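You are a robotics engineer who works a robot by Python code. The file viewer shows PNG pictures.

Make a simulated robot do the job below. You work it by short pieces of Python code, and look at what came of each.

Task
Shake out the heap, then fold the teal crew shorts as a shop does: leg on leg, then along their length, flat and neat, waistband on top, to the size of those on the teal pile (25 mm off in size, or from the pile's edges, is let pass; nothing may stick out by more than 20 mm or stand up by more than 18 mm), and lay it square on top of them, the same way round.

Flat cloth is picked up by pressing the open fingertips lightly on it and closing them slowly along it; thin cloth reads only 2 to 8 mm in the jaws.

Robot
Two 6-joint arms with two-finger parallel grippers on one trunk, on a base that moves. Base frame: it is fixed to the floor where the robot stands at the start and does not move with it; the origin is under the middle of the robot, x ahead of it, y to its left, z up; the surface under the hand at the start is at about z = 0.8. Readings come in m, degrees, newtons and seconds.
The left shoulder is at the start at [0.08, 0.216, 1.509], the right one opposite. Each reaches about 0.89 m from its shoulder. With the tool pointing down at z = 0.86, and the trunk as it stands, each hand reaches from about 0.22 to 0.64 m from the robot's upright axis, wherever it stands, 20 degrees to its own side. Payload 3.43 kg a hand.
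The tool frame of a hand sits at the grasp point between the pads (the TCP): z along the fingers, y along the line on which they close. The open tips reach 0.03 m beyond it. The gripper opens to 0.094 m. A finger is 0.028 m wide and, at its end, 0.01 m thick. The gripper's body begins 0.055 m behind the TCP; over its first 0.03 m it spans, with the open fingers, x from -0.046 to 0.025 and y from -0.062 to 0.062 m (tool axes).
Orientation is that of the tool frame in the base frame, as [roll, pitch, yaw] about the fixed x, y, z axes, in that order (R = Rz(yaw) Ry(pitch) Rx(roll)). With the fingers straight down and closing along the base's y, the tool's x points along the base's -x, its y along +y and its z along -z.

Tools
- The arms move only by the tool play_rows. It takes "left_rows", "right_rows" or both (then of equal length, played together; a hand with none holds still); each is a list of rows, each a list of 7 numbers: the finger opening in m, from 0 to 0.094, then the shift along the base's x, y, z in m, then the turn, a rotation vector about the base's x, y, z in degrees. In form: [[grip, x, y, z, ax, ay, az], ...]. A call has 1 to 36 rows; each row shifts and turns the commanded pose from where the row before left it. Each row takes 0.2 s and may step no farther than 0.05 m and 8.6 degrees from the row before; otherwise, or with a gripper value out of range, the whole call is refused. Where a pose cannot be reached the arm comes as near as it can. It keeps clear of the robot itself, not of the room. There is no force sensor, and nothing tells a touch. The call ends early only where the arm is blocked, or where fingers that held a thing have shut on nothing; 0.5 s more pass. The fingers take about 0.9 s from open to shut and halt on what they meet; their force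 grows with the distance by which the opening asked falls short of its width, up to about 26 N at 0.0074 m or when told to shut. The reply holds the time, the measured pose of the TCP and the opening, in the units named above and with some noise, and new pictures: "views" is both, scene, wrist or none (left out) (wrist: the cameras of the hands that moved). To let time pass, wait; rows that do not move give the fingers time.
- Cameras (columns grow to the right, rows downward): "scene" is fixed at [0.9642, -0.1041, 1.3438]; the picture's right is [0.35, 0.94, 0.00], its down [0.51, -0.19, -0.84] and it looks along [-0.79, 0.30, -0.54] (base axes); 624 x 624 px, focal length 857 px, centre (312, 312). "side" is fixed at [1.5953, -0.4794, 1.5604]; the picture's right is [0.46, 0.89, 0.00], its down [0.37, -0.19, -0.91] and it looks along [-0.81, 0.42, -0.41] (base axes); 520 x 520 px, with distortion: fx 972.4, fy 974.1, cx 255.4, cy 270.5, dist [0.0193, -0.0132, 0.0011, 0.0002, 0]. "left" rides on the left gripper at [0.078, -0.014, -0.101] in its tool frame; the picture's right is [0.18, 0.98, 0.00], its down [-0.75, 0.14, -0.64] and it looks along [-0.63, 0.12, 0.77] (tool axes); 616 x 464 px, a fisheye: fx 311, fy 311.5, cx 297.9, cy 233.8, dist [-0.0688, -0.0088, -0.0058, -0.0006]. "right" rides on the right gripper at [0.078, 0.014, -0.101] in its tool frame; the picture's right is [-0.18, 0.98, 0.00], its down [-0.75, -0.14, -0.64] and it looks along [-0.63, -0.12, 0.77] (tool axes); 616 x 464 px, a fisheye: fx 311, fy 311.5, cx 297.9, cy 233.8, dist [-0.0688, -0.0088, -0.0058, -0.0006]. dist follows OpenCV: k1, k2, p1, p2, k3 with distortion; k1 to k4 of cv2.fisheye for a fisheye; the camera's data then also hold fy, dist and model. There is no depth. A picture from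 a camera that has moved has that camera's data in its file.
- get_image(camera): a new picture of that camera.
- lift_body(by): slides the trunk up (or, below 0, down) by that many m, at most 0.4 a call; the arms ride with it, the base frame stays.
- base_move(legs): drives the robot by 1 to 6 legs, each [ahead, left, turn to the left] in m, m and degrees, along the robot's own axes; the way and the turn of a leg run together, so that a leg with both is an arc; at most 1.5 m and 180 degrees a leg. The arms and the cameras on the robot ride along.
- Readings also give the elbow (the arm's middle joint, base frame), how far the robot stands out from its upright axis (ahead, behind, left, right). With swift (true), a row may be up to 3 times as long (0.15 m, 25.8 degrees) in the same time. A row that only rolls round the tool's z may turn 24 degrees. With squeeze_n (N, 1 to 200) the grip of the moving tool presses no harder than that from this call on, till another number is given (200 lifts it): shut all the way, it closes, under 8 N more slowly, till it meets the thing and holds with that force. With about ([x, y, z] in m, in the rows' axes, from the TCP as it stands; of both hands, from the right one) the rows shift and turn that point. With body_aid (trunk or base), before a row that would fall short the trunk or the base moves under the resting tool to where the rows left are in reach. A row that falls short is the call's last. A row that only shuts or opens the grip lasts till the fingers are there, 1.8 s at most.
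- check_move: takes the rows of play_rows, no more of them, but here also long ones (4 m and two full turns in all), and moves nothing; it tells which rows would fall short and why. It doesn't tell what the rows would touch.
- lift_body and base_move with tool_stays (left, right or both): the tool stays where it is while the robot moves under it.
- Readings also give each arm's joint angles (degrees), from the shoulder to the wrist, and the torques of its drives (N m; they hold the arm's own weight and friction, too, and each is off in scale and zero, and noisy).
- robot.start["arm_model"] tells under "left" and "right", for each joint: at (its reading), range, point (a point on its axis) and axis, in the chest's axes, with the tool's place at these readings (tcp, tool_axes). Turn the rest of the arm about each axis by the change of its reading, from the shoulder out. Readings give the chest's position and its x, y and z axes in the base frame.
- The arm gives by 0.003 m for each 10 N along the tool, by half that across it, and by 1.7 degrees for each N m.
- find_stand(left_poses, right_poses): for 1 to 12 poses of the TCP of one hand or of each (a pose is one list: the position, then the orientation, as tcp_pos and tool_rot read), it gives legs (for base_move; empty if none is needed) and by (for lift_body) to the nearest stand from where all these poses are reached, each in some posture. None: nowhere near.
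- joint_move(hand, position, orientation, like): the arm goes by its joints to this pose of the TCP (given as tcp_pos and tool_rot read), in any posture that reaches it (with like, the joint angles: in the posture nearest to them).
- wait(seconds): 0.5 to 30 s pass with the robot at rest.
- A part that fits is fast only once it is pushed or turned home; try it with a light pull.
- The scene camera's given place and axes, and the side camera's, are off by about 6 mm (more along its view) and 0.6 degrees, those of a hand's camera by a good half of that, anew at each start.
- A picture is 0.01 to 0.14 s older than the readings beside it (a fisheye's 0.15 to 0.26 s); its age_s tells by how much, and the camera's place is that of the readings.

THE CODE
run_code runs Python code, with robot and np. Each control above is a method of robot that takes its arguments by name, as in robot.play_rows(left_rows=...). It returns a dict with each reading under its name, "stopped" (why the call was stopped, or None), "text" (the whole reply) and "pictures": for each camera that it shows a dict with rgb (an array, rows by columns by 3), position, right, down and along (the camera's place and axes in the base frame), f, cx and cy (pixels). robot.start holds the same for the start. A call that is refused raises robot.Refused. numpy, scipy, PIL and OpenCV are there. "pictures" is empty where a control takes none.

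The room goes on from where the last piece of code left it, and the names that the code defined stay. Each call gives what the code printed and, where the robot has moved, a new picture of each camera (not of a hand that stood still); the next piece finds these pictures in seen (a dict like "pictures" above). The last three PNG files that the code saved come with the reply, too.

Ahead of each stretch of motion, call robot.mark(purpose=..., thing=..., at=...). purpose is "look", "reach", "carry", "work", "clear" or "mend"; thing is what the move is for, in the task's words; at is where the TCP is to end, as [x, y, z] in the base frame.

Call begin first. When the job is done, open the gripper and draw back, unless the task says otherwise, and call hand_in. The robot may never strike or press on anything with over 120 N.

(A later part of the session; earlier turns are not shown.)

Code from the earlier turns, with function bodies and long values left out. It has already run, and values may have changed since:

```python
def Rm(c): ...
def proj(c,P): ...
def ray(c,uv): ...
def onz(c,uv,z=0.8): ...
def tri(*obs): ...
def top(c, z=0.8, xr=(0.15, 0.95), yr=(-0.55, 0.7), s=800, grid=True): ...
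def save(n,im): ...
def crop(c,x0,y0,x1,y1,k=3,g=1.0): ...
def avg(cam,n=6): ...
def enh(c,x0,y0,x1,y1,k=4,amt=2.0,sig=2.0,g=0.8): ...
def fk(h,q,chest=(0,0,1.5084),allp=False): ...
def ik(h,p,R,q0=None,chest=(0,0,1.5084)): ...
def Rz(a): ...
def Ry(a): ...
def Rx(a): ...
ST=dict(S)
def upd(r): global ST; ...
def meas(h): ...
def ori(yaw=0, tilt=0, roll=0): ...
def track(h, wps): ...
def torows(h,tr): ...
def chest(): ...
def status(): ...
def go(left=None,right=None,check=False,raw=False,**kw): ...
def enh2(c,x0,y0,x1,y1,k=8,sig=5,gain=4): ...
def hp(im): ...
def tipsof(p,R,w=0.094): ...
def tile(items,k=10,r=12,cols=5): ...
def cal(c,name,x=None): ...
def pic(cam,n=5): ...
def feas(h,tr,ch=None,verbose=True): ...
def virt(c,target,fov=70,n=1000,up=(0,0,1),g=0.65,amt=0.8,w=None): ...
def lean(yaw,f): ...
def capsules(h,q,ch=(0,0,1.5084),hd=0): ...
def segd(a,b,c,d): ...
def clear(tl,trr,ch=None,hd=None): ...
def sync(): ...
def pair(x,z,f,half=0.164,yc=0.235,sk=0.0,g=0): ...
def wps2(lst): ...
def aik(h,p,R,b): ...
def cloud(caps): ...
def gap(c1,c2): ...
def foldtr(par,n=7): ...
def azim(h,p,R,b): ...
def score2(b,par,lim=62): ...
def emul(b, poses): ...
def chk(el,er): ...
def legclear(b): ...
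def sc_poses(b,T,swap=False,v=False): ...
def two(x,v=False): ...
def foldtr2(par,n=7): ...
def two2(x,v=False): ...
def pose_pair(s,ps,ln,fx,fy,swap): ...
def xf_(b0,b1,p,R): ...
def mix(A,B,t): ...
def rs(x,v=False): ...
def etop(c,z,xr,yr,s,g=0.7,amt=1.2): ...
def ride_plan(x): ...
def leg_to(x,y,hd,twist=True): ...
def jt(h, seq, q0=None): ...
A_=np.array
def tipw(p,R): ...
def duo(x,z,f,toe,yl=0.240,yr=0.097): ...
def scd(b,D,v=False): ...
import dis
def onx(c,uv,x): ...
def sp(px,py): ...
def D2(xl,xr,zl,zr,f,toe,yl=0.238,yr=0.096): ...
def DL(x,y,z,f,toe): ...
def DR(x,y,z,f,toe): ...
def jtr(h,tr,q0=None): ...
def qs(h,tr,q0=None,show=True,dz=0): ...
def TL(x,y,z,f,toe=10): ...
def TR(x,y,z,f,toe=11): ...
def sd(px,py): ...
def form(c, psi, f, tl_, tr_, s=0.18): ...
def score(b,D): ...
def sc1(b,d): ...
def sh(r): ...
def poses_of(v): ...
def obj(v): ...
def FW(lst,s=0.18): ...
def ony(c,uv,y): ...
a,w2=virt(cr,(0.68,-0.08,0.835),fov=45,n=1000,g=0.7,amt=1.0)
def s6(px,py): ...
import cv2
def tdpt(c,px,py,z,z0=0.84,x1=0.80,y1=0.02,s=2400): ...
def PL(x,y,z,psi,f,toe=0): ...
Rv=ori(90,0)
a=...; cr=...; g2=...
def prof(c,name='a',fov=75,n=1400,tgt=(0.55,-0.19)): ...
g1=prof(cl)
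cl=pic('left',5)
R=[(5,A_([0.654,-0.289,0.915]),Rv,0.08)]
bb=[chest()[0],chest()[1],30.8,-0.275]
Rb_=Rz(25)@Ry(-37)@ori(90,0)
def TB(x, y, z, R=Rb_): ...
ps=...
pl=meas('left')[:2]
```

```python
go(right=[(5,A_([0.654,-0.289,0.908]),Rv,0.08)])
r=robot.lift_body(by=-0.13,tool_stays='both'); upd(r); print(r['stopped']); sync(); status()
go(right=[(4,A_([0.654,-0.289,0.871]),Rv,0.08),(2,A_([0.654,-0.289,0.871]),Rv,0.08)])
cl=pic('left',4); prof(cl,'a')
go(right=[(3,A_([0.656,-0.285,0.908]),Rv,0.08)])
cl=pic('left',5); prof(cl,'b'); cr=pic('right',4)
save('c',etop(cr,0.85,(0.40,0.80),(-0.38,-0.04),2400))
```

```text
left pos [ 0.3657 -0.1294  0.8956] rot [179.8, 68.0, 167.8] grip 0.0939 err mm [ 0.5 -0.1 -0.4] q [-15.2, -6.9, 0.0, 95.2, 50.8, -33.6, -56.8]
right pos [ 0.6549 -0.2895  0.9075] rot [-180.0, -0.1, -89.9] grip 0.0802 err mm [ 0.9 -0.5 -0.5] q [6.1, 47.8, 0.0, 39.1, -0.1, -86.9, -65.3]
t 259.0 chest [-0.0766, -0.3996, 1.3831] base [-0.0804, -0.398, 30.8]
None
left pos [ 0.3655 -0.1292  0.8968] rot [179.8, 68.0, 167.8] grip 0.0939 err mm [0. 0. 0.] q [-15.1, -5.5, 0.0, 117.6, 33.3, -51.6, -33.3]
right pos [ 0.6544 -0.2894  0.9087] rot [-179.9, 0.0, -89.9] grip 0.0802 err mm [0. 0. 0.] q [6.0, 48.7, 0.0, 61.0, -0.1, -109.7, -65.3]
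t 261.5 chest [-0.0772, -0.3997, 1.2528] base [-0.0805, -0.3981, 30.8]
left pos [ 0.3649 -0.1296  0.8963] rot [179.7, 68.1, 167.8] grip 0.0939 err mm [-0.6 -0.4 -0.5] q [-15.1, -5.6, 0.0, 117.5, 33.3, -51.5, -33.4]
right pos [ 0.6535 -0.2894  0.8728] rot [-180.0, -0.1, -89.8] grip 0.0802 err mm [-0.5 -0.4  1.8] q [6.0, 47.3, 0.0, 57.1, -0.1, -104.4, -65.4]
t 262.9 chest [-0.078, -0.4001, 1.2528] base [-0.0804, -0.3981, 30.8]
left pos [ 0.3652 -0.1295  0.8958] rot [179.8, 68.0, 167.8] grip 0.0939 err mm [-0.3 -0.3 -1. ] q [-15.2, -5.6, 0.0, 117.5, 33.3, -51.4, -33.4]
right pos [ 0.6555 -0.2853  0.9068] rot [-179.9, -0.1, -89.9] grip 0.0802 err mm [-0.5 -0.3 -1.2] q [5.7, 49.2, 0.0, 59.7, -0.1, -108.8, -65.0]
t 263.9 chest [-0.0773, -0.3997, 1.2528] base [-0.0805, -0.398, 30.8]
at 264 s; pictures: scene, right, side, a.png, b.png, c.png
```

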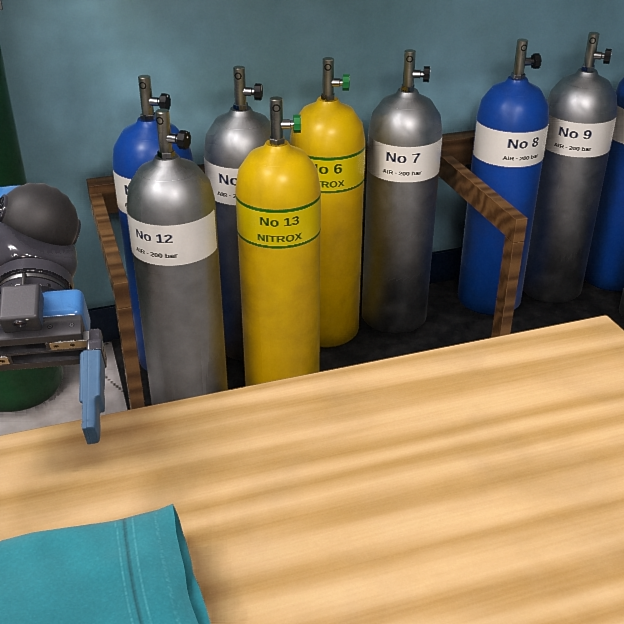

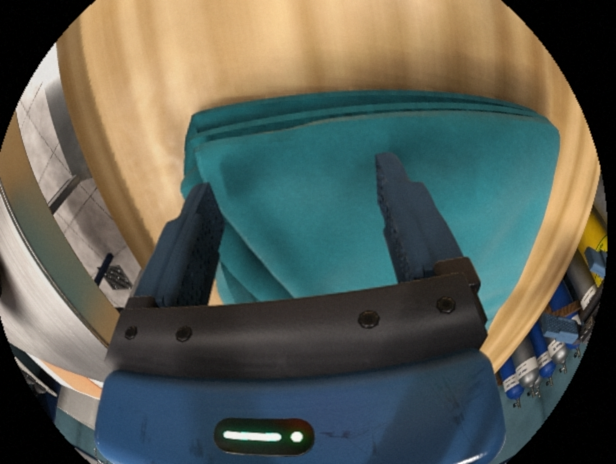

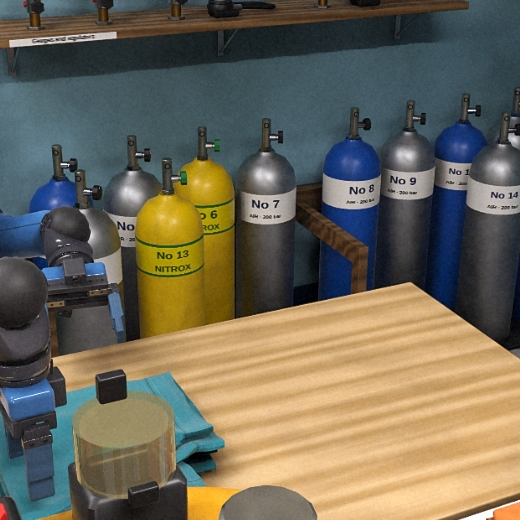

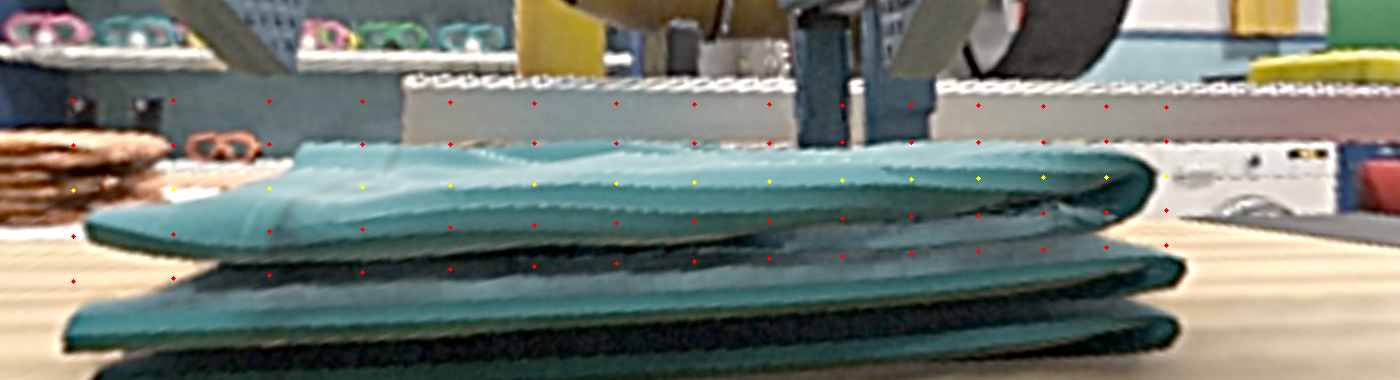

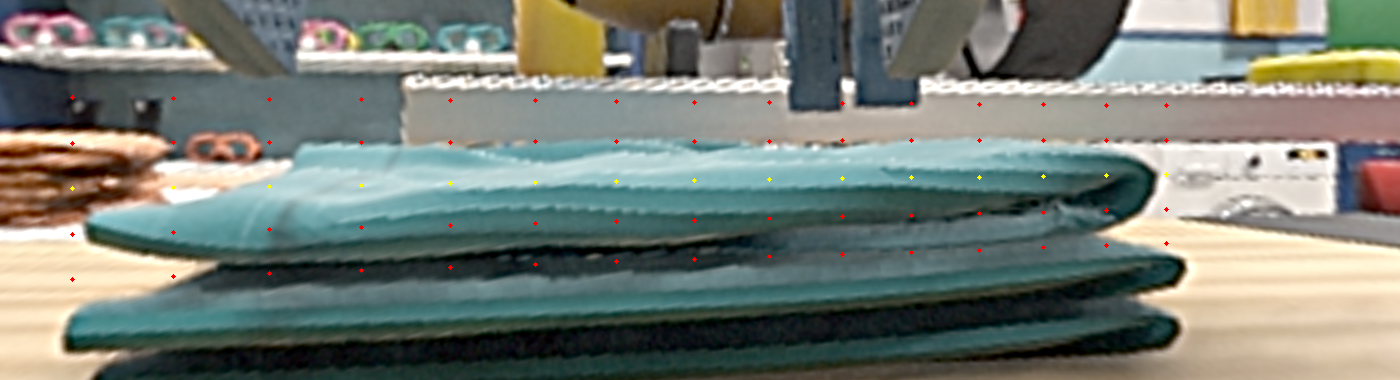

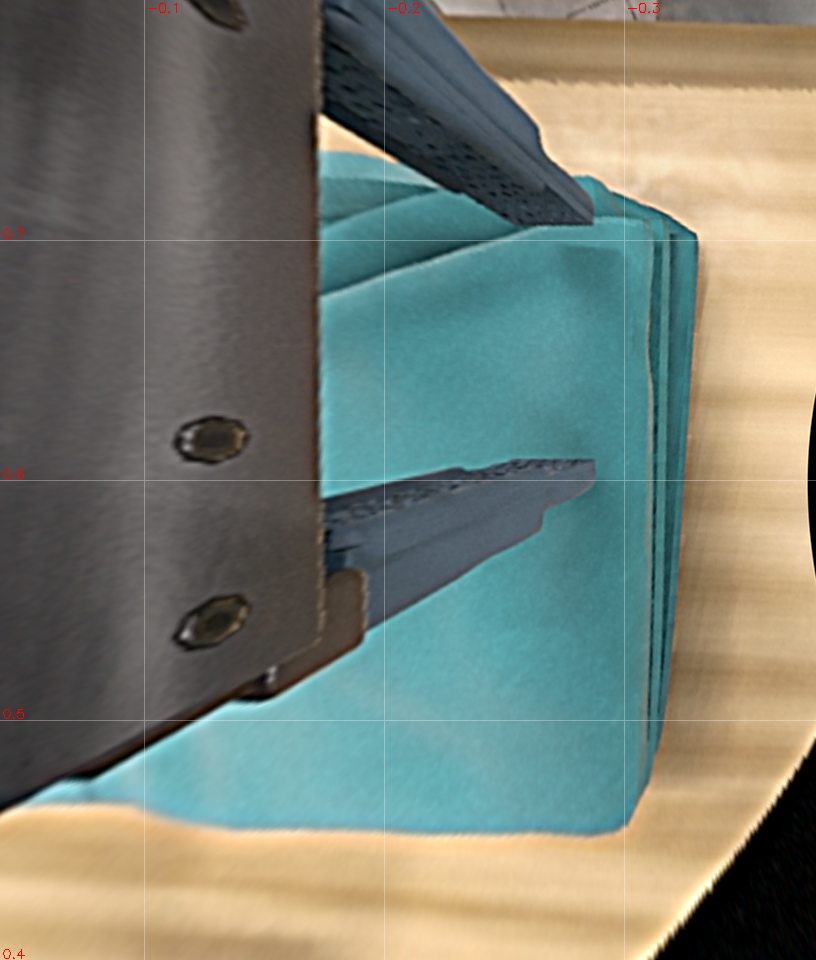

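```python
robot.mark(purpose='work',thing='smooth the rolled outer edge of the teal crew shorts outward',at=[0.729,-0.134,0.862])
Rm=mix((A_([0,0,0.]),Rv),(A_([0,0,0.]),Rb_),0.55)[1]
R=[(4,A_([0.675,-0.21,0.915]),Rm,0.035),(4,*TB(0.703,-0.123,0.872),0.0)]
tr=track('right',R); print(feas('right',tr)); print(go(right=R,check=True))
go(right=R)
cr=pic('right',4); cs=pic('scene',3); cd=pic('side',3)
a,h1=virt(cr,(0.70,-0.13,0.84),fov=70,n=1000,g=0.6,amt=1.0); save('a',a)
save('b',etop(cr,0.84,(0.58,0.80),(-0.28,-0.02),3600))
print(cr['position'])
```

```text
right worst 0.0 min [  -6.   45.    0.   58.   -8. -105.  -77.] max [  4.  48.   0.  66.  -1. -67. -67.] maxstep [2. 1. 0. 3. 1. 7. 2.]
2.590592995932486e-12
right rows 8 max step 0.023 turn 6.1
every row is in reach
None
left pos [ 0.3653 -0.1293  0.8956] rot [179.8, 68.0, 167.8] grip 0.0939 err mm [-0.2 -0.1 -1.2] q [-15.2, -5.6, 0.0, 117.5, 33.3, -51.4, -33.4]
right pos [ 0.6934 -0.127   0.901 ] rot [-143.3, 0.2, -65.2] grip 0.0 err mm [-0.5  0.3 -1. ] q [-6.4, 45.9, 0.0, 57.7, -7.9, -67.7, -76.9]
t 265.9 chest [-0.0772, -0.3994, 1.2528] base [-0.0804, -0.398, 30.8]
Traceback (most recent call last):
  File "code144", line 7, in <module>
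    cr=pic('right',4); cs=pic('scene',3); cd=pic('side',3)
  File "code11", line 39, in pic
    def pic(cam,n=5): return cal(avg(cam,n),cam)
                             ~~~^^^^^^^^^^^^^^^^
  File "code11", line 5, in cal
    R=Rm(c); U,_,Vt=np.linalg.svd(R); R=U@Vt
TypeError: 'numpy.ndarray' object is not callable
at 266 s; pictures: scene, right, side
```

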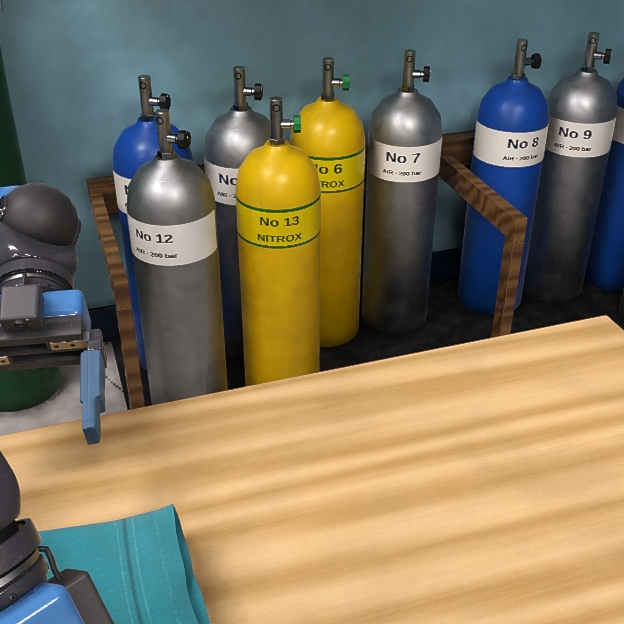

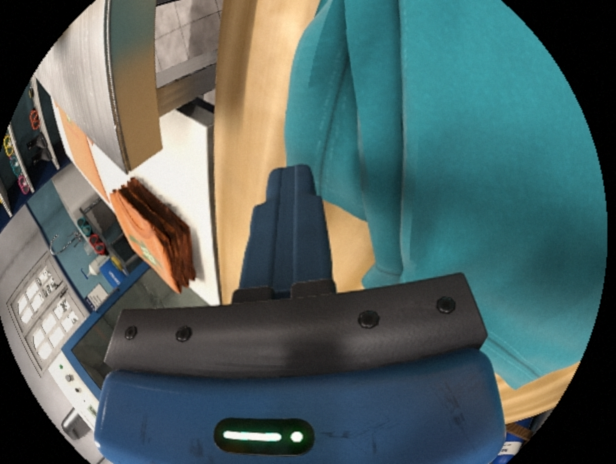

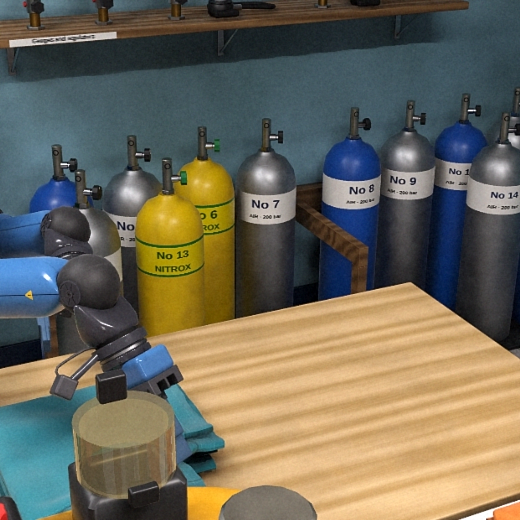

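```python
import io,contextlib
s=io.StringIO()
with contextlib.redirect_stdout(s): dis.dis(cal)
print(' '.join(l[12:].split(None,1)[0][:12]+':'+(l[l.find('('):] if '(' in l else '') for l in s.getvalue().splitlines() if len(l)>14 and l[12:].strip()))
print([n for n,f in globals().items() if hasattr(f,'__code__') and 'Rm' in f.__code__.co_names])
```

```text
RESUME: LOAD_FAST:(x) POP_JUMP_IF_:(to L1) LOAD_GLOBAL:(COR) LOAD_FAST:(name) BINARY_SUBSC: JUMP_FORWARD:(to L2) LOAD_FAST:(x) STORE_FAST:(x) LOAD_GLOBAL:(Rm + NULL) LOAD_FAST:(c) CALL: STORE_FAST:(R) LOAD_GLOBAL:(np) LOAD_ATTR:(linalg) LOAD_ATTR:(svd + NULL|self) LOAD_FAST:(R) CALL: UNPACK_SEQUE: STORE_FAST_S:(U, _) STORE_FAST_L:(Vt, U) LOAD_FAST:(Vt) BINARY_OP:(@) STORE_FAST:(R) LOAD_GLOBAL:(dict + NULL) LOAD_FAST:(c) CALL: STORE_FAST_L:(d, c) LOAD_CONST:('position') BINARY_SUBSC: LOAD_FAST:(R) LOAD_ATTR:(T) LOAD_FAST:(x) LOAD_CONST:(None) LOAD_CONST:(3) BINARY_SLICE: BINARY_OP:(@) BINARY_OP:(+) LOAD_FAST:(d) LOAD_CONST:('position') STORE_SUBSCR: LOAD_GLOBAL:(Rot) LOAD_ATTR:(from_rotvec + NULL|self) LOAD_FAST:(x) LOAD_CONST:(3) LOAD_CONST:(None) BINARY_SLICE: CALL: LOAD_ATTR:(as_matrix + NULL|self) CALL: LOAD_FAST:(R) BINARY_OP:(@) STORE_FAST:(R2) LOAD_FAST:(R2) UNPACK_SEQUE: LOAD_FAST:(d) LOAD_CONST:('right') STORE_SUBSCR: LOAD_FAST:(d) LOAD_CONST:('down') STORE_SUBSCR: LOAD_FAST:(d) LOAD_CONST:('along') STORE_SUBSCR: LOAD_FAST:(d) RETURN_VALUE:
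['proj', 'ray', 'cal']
at 266 s; pictures: none, as the robot has not moved
```

```python
def Rm(c): return np.array([c['right'],c['down'],c['along']],float)
print(onz(w2,(817,745),0.8135),'expected 0.7563 -0.1251')
cr=pic('right',4); cs=pic('scene',3); cd=pic('side',3)
a,h1=virt(cr,(0.70,-0.13,0.84),fov=70,n=1000,g=0.6,amt=1.0); save('a',a)
save('b',etop(cr,0.84,(0.58,0.80),(-0.28,-0.02),3600))
print(cr['position'])
```

```text
[ 0.7563079  -0.12506883  0.8135    ] expected 0.7563 -0.1251
[ 0.65983399 -0.2308175   0.96848168]
at 266 s; pictures: a.png, b.png
```

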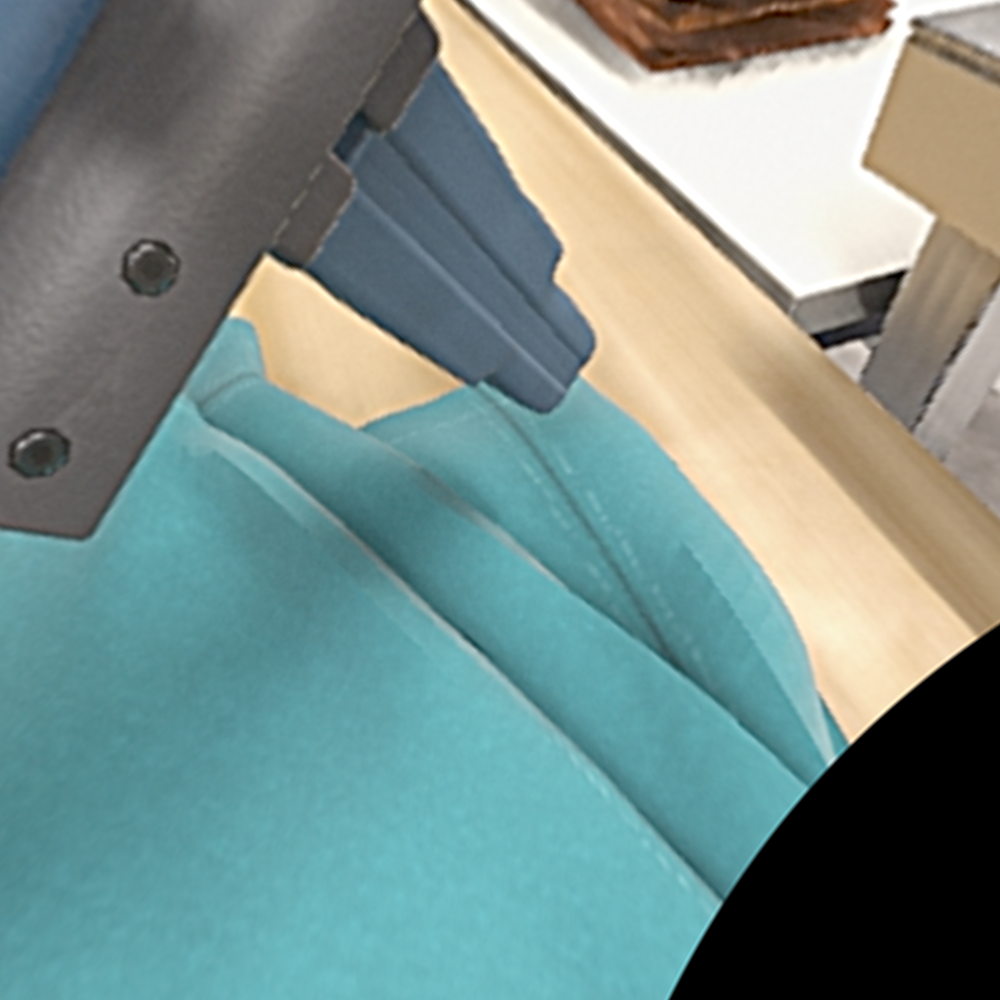

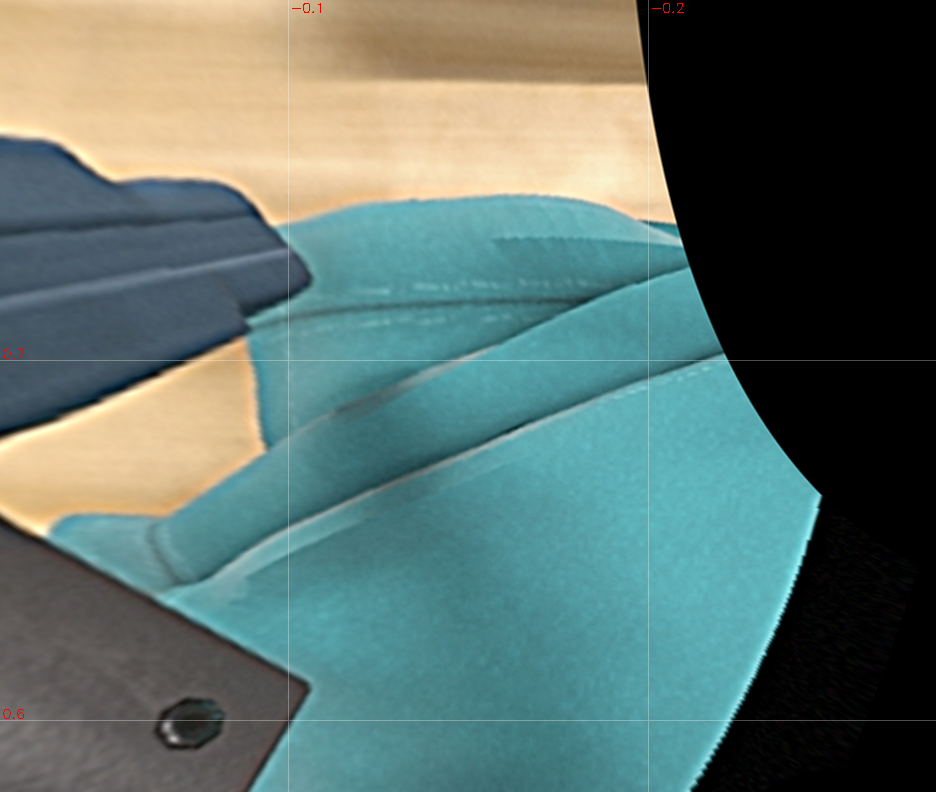

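```python
sync()
t0_=np.array(ST['right_joint torques'])
go(right=[(4,*TB(0.707,-0.124,0.834),0.0),(1,*TB(0.707,-0.124,0.834),0.0)])
print(t0_,ST['right_joint torques'])
cr=pic('right',4)
a,h1=virt(cr,(0.715,-0.13,0.84),fov=70,n=1000,g=0.6,amt=1.0); save('a',a)
```

```text
left pos [ 0.3647 -0.1298  0.896 ] rot [179.7, 68.1, 167.7] grip 0.0939 err mm [-0.6 -0.5  0.4] q [-15.2, -5.6, 0.0, 117.5, 33.3, -51.4, -33.4]
right pos [ 0.6978 -0.1288  0.8664] rot [-142.6, -0.1, -64.8] grip 0.0 err mm [-0.1 -0.5  2.4] q [-6.1, 45.7, 0.0, 51.5, -8.1, -60.6, -76.8]
t 267.2 chest [-0.0781, -0.4001, 1.2529] base [-0.0805, -0.3981, 30.8]
[ 0.74 15.72 -0.18 10.72 -0.12  0.48  0.1 ] [0.91, 13.51, 0.12, 9.24, 0.09, 0.11, 0.01]
at 267 s; pictures: scene, right, side, a.png
```

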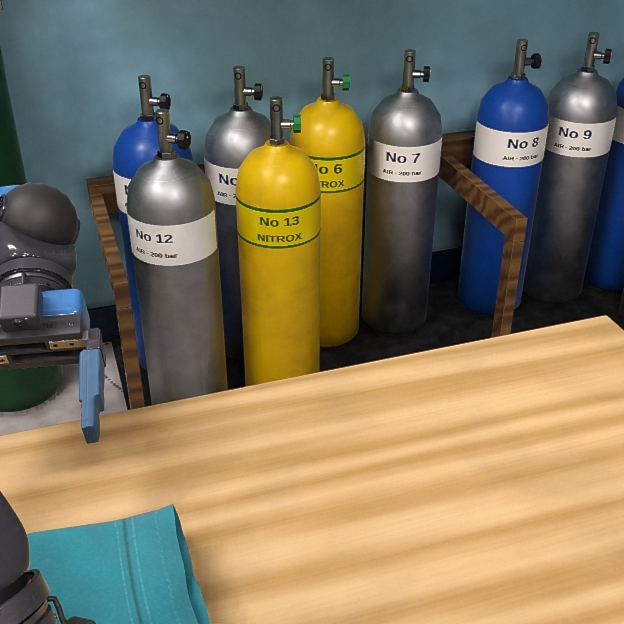

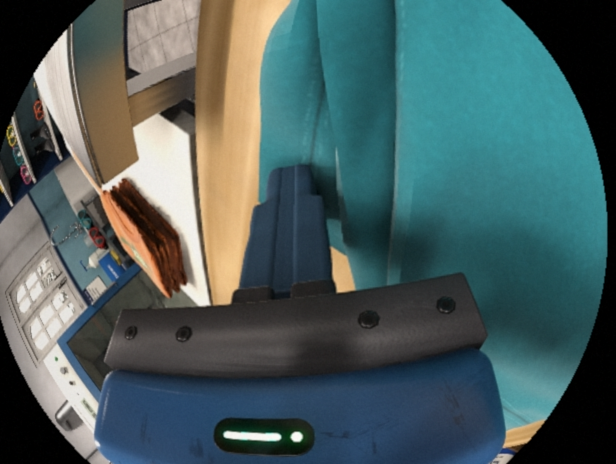

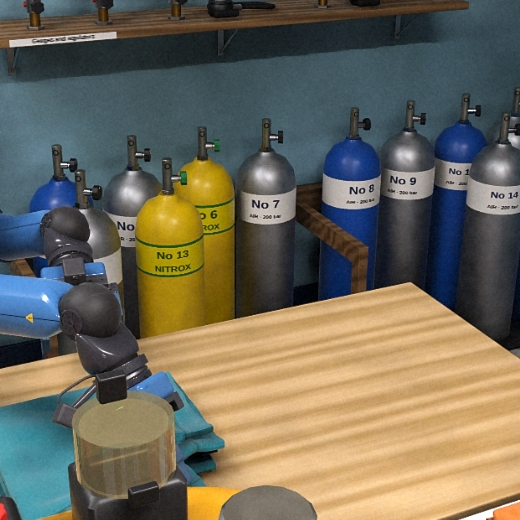

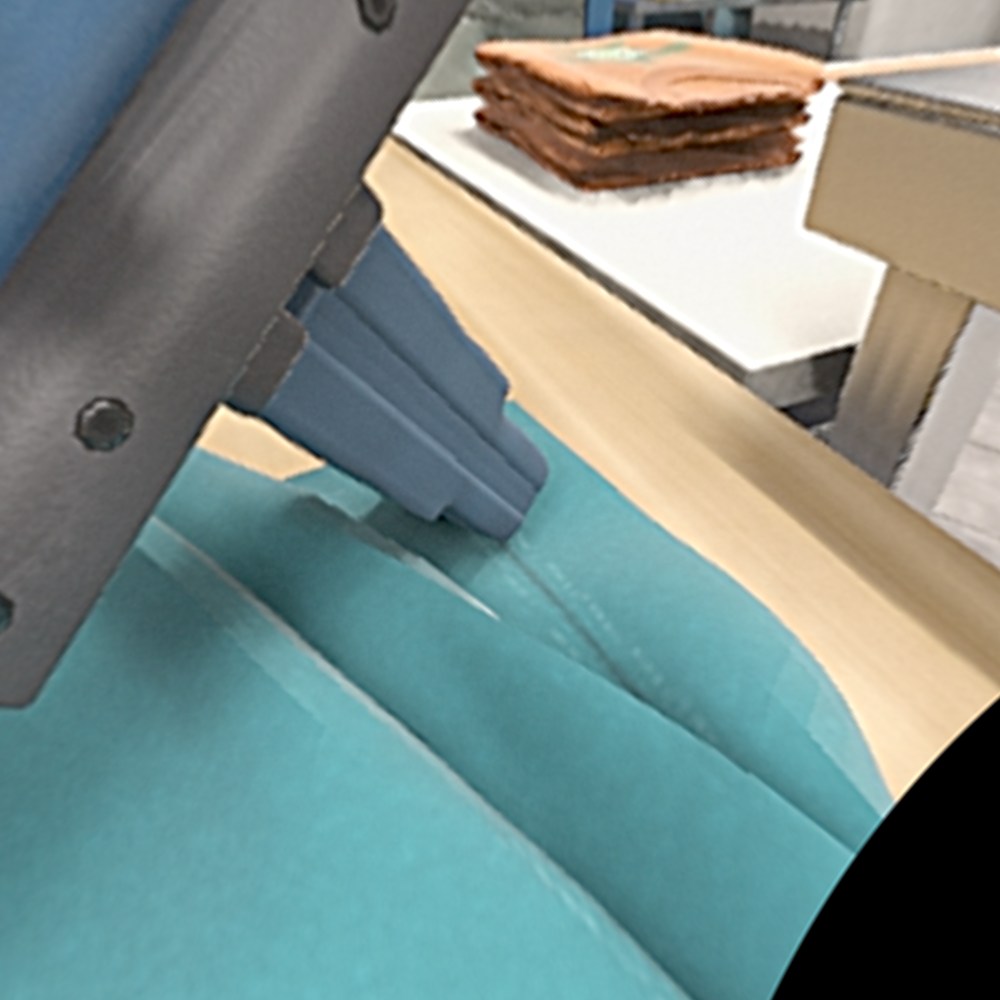

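```python
go(right=[(6,*TB(0.732,-0.128,0.8352),0.0)])
print(ST['right_joint torques'])
cr=pic('right',4); cl=pic('left',4); cd=pic('side',3)
a,h1=virt(cr,(0.73,-0.14,0.84),fov=75,n=1000,g=0.6,amt=1.0); save('a',a)
save('b',etop(cr,0.84,(0.58,0.80),(-0.28,-0.02),3600)); prof(cl,'c'); print(cr['position'])
```

```text
left pos [ 0.3648 -0.1297  0.896 ] rot [179.7, 68.1, 167.8] grip 0.0939 err mm [-0.5 -0.4  0.4] q [-15.2, -5.6, 0.0, 117.5, 33.3, -51.4, -33.4]
right pos [ 0.7237 -0.1325  0.8651] rot [-142.8, -0.1, -64.7] grip 0.0 err mm [ 0.8 -0.2 -0.1] q [-4.3, 51.1, 0.0, 40.9, -7.3, -55.4, -78.0]
t 269.4 chest [-0.0779, -0.4, 1.2529] base [-0.0805, -0.3981, 30.8]
[1.2, 15.47, -0.13, 10.28, -0.07, 0.35, 0.07]
[ 0.69038933 -0.23662725  0.93227323]
at 269 s; pictures: scene, right, side, a.png, b.png, c.png
```

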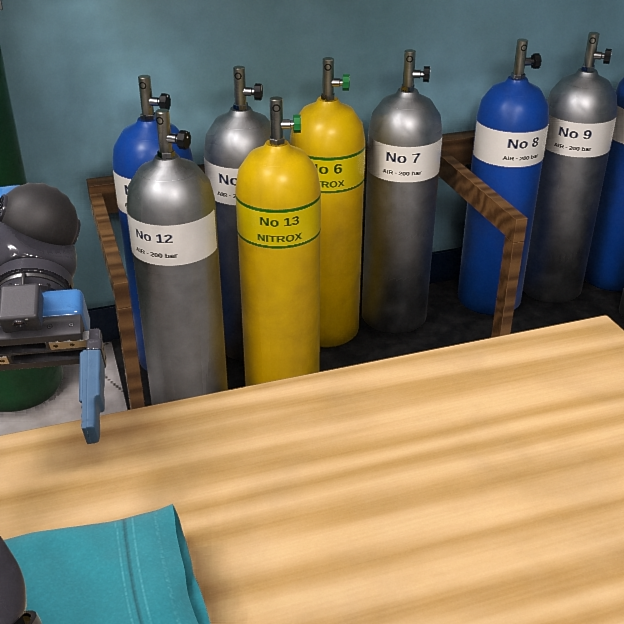

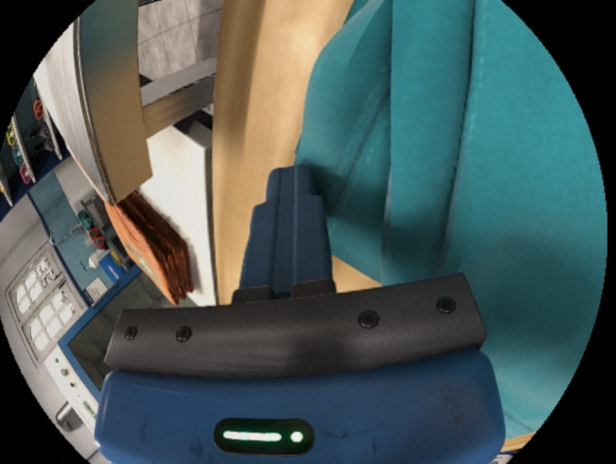

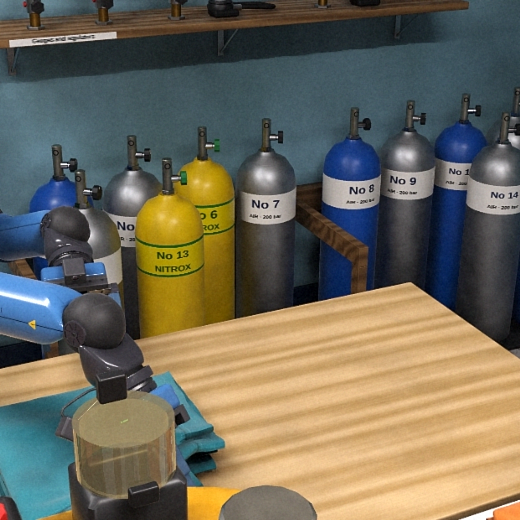

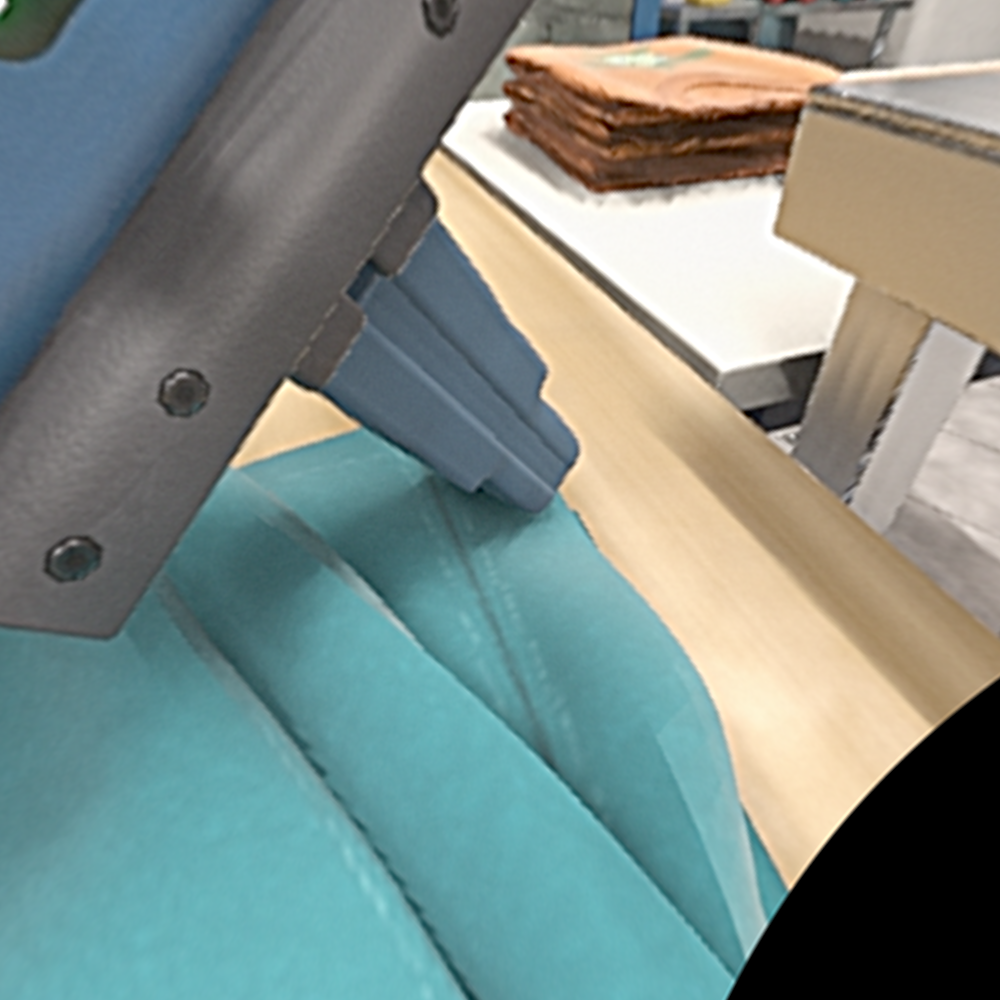

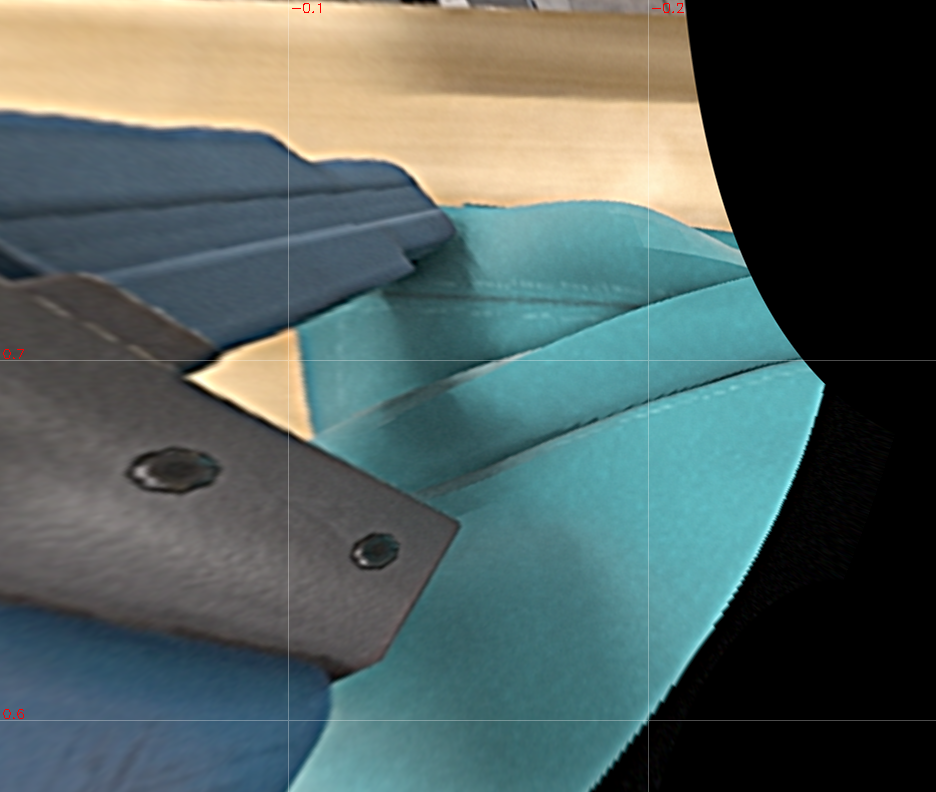

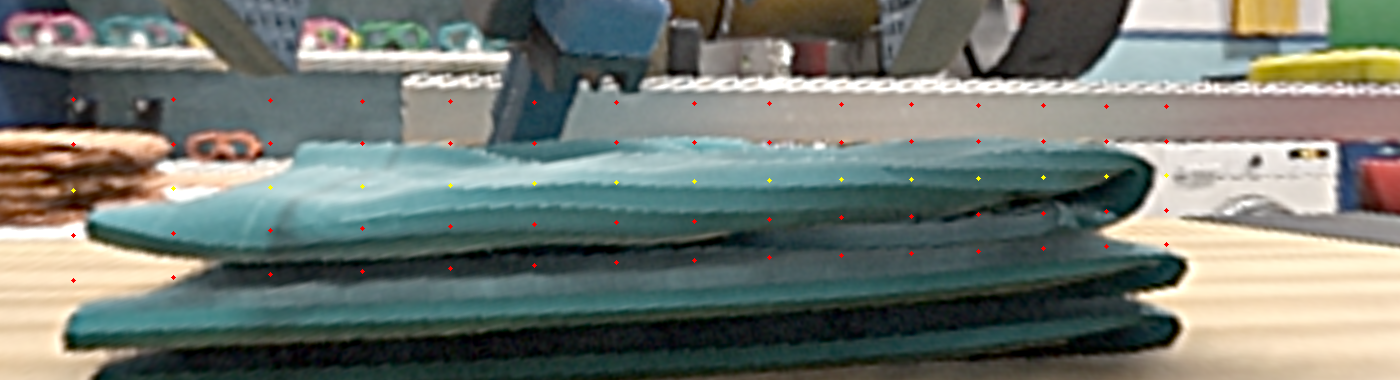

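```python
def TE(x,y,z,R):  # lowest narrow edge of the closed fingertips (contains the pads)
    n=R[:,0]*np.sign(R[2,0]); return A_([x,y,z])+0.014*n-0.03*R[:,2],R
bb=[chest()[0],chest()[1],30.8,chest()[2]-1.5084]
for az,f in [(10,42),(15,40),(20,38),(15,44)]:
    Re=Rz(az)@Ry(-f)@ori(180,0)
    Rh=mix((A_([0,0,0.]),Rb_),(A_([0,0,0.]),Re),0.3)[1]
    R=[(3,A_([0.72,-0.132,0.898]),mix((A_([0,0,0.]),Rb_),(A_([0,0,0.]),Re),0.1)[1],0.0),(10,*TE(0.712,-0.122,0.868,Re),0.0),(4,*TE(0.712,-0.122,0.835,Re),0.0),(5,*TE(0.737,-0.126,0.835,Re),0.0)]
    tr=track('right',R); q=qs('right',tr,show=False)
    print(az,f,np.round(q[-6]).tolist(),np.round(q[-1]).tolist(),round(aik('right',*tr[-1][:2],bb)[0],3)); print(go(right=R,check=True))
```

```text
10 42 [-10.0, 48.0, 0.0, 46.0, -24.0, -58.0, -143.0] [-8.0, 53.0, 0.0, 35.0, -24.0, -52.0, -143.0] 0.007
right rows 22 max step 0.014 turn 7.1
every row is in reach
None
15 40 [-8.0, 48.0, 0.0, 47.0, -18.0, -58.0, -151.0] [-7.0, 53.0, 0.0, 36.0, -18.0, -53.0, -151.0] 0.008
right rows 22 max step 0.014 turn 7.4
every row is in reach
None
20 38 [-7.0, 48.0, 0.0, 47.0, -13.0, -59.0, -159.0] [-5.0, 54.0, 0.0, 35.0, -12.0, -53.0, -160.0] 0.007
right rows 22 max step 0.014 turn 7.7
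every row is in reach
None
15 44 [-9.0, 45.0, 0.0, 51.0, -20.0, -56.0, -150.0] [-7.0, 50.0, 0.0, 41.0, -20.0, -51.0, -150.0] 0.015
right rows 22 max step 0.014 turn 7.5
every row is in reach
None
at 269 s; pictures: scene, side
```

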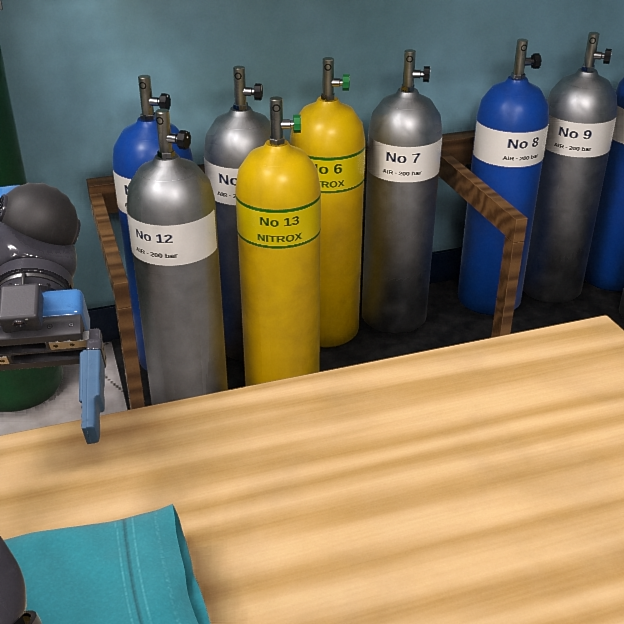

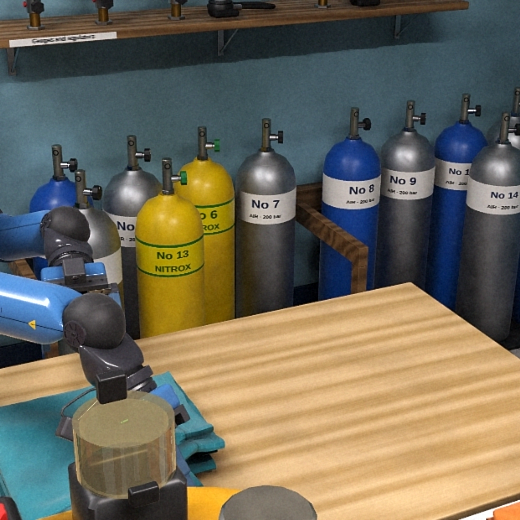

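```python
Re=Rz(15)@Ry(-41)@ori(180,0)
R=[(3,A_([0.72,-0.132,0.898]),mix((A_([0,0,0.]),Rb_),(A_([0,0,0.]),Re),0.1)[1],0.0),(10,*TE(0.710,-0.124,0.868,Re),0.0)]
go(right=R)
cr=pic('right',4); cl=pic('left',4); cd=pic('side',3)
save('a',etop(cr,0.843,(0.60,0.80),(-0.33,-0.02),3600)); prof(cl,'b'); print(cr['position'])
```

```text
left pos [ 0.3652 -0.1295  0.8957] rot [179.8, 68.0, 167.8] grip 0.0939 err mm [-0.1 -0.2  0.1] q [-15.2, -5.6, 0.0, 117.5, 33.3, -51.4, -33.4]
right pos [ 0.7019 -0.1267  0.8988] rot [-180.0, -41.2, 15.2] grip 0.0 err mm [ 0.7 -0.3 -1. ] q [-8.3, 46.1, 0.0, 55.1, -17.3, -63.6, -153.7]
t 272.6 chest [-0.0773, -0.3997, 1.2528] base [-0.0805, -0.3981, 30.8]
[ 0.70109767 -0.14776218  1.02397637]
at 273 s; pictures: scene, right, side, a.png, b.png
```

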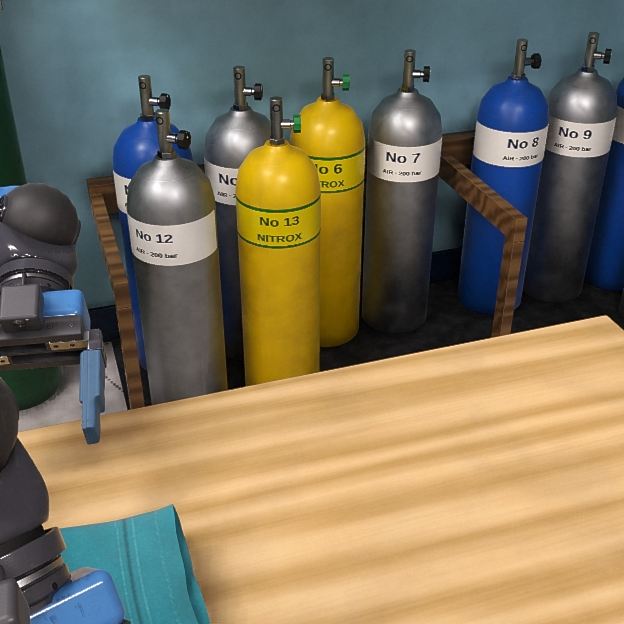

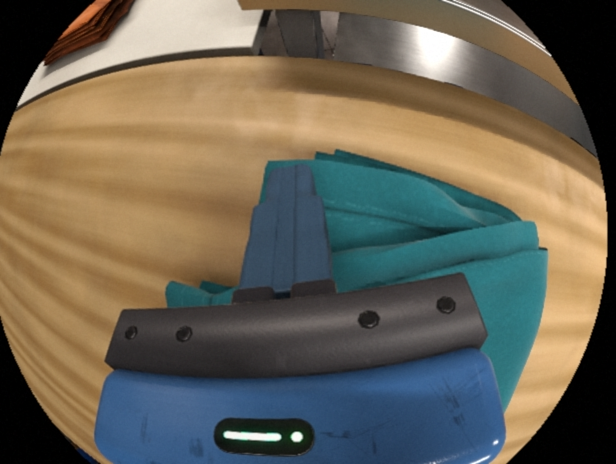

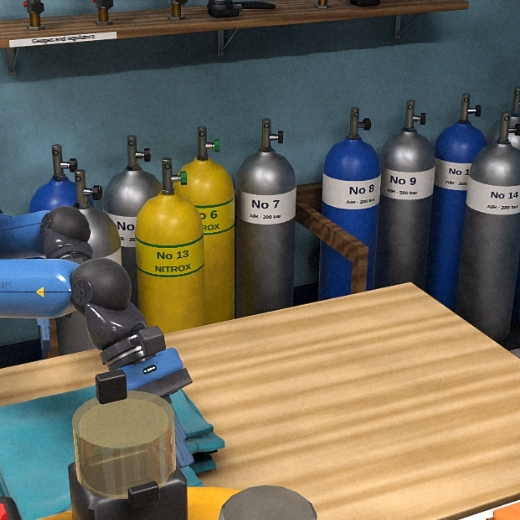

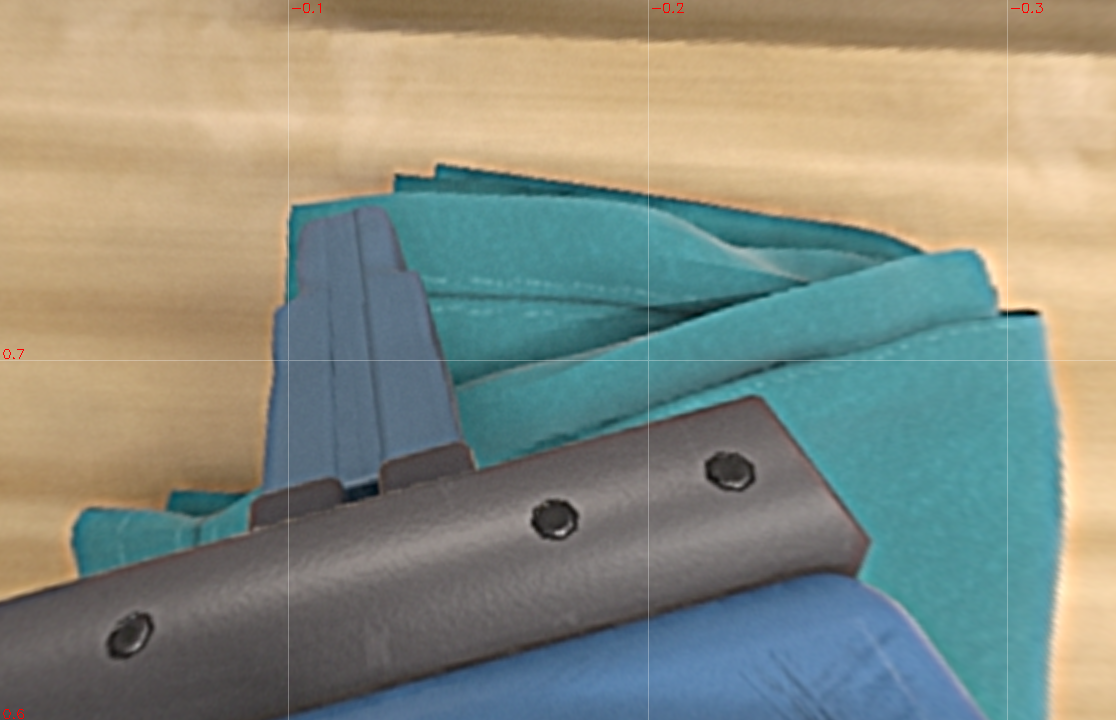

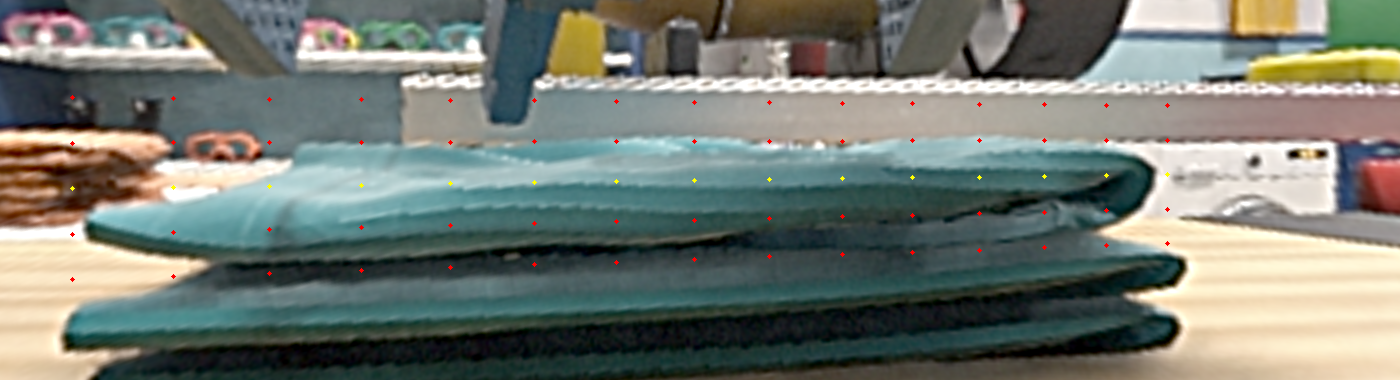

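```python
sync()
go(right=[(4,*TE(0.712,-0.124,0.8345,Re),0.0),(1,*TE(0.712,-0.124,0.8345,Re),0.0),(6,*TE(0.735,-0.127,0.8348,Re),0.0)])
print(ST['right_joint torques'])
cr=pic('right',4); cl=pic('left',4); cd=pic('side',3)
save('a',etop(cr,0.843,(0.60,0.80),(-0.33,-0.02),3600)); prof(cl,'b'); print(cr['position'])
```

```text
left pos [ 0.3653 -0.1296  0.8957] rot [179.8, 68.0, 167.8] grip 0.0939 err mm [ 0.1 -0.1  0. ] q [-15.2, -5.6, 0.0, 117.5, 33.3, -51.4, -33.4]
right pos [ 0.7264 -0.1297  0.8667] rot [-179.9, -41.1, 15.0] grip 0.0 err mm [ 0.2 -0.3  0.1] q [-6.7, 51.0, 0.0, 39.9, -18.1, -53.4, -151.7]
t 275.2 chest [-0.0773, -0.3997, 1.2528] base [-0.0804, -0.3981, 30.8]
[0.67, 15.33, 0.31, 10.93, -0.27, 0.38, 0.13]
[ 0.7256903  -0.15096486  0.99186808]
at 275 s; pictures: scene, right, side, a.png, b.png
```

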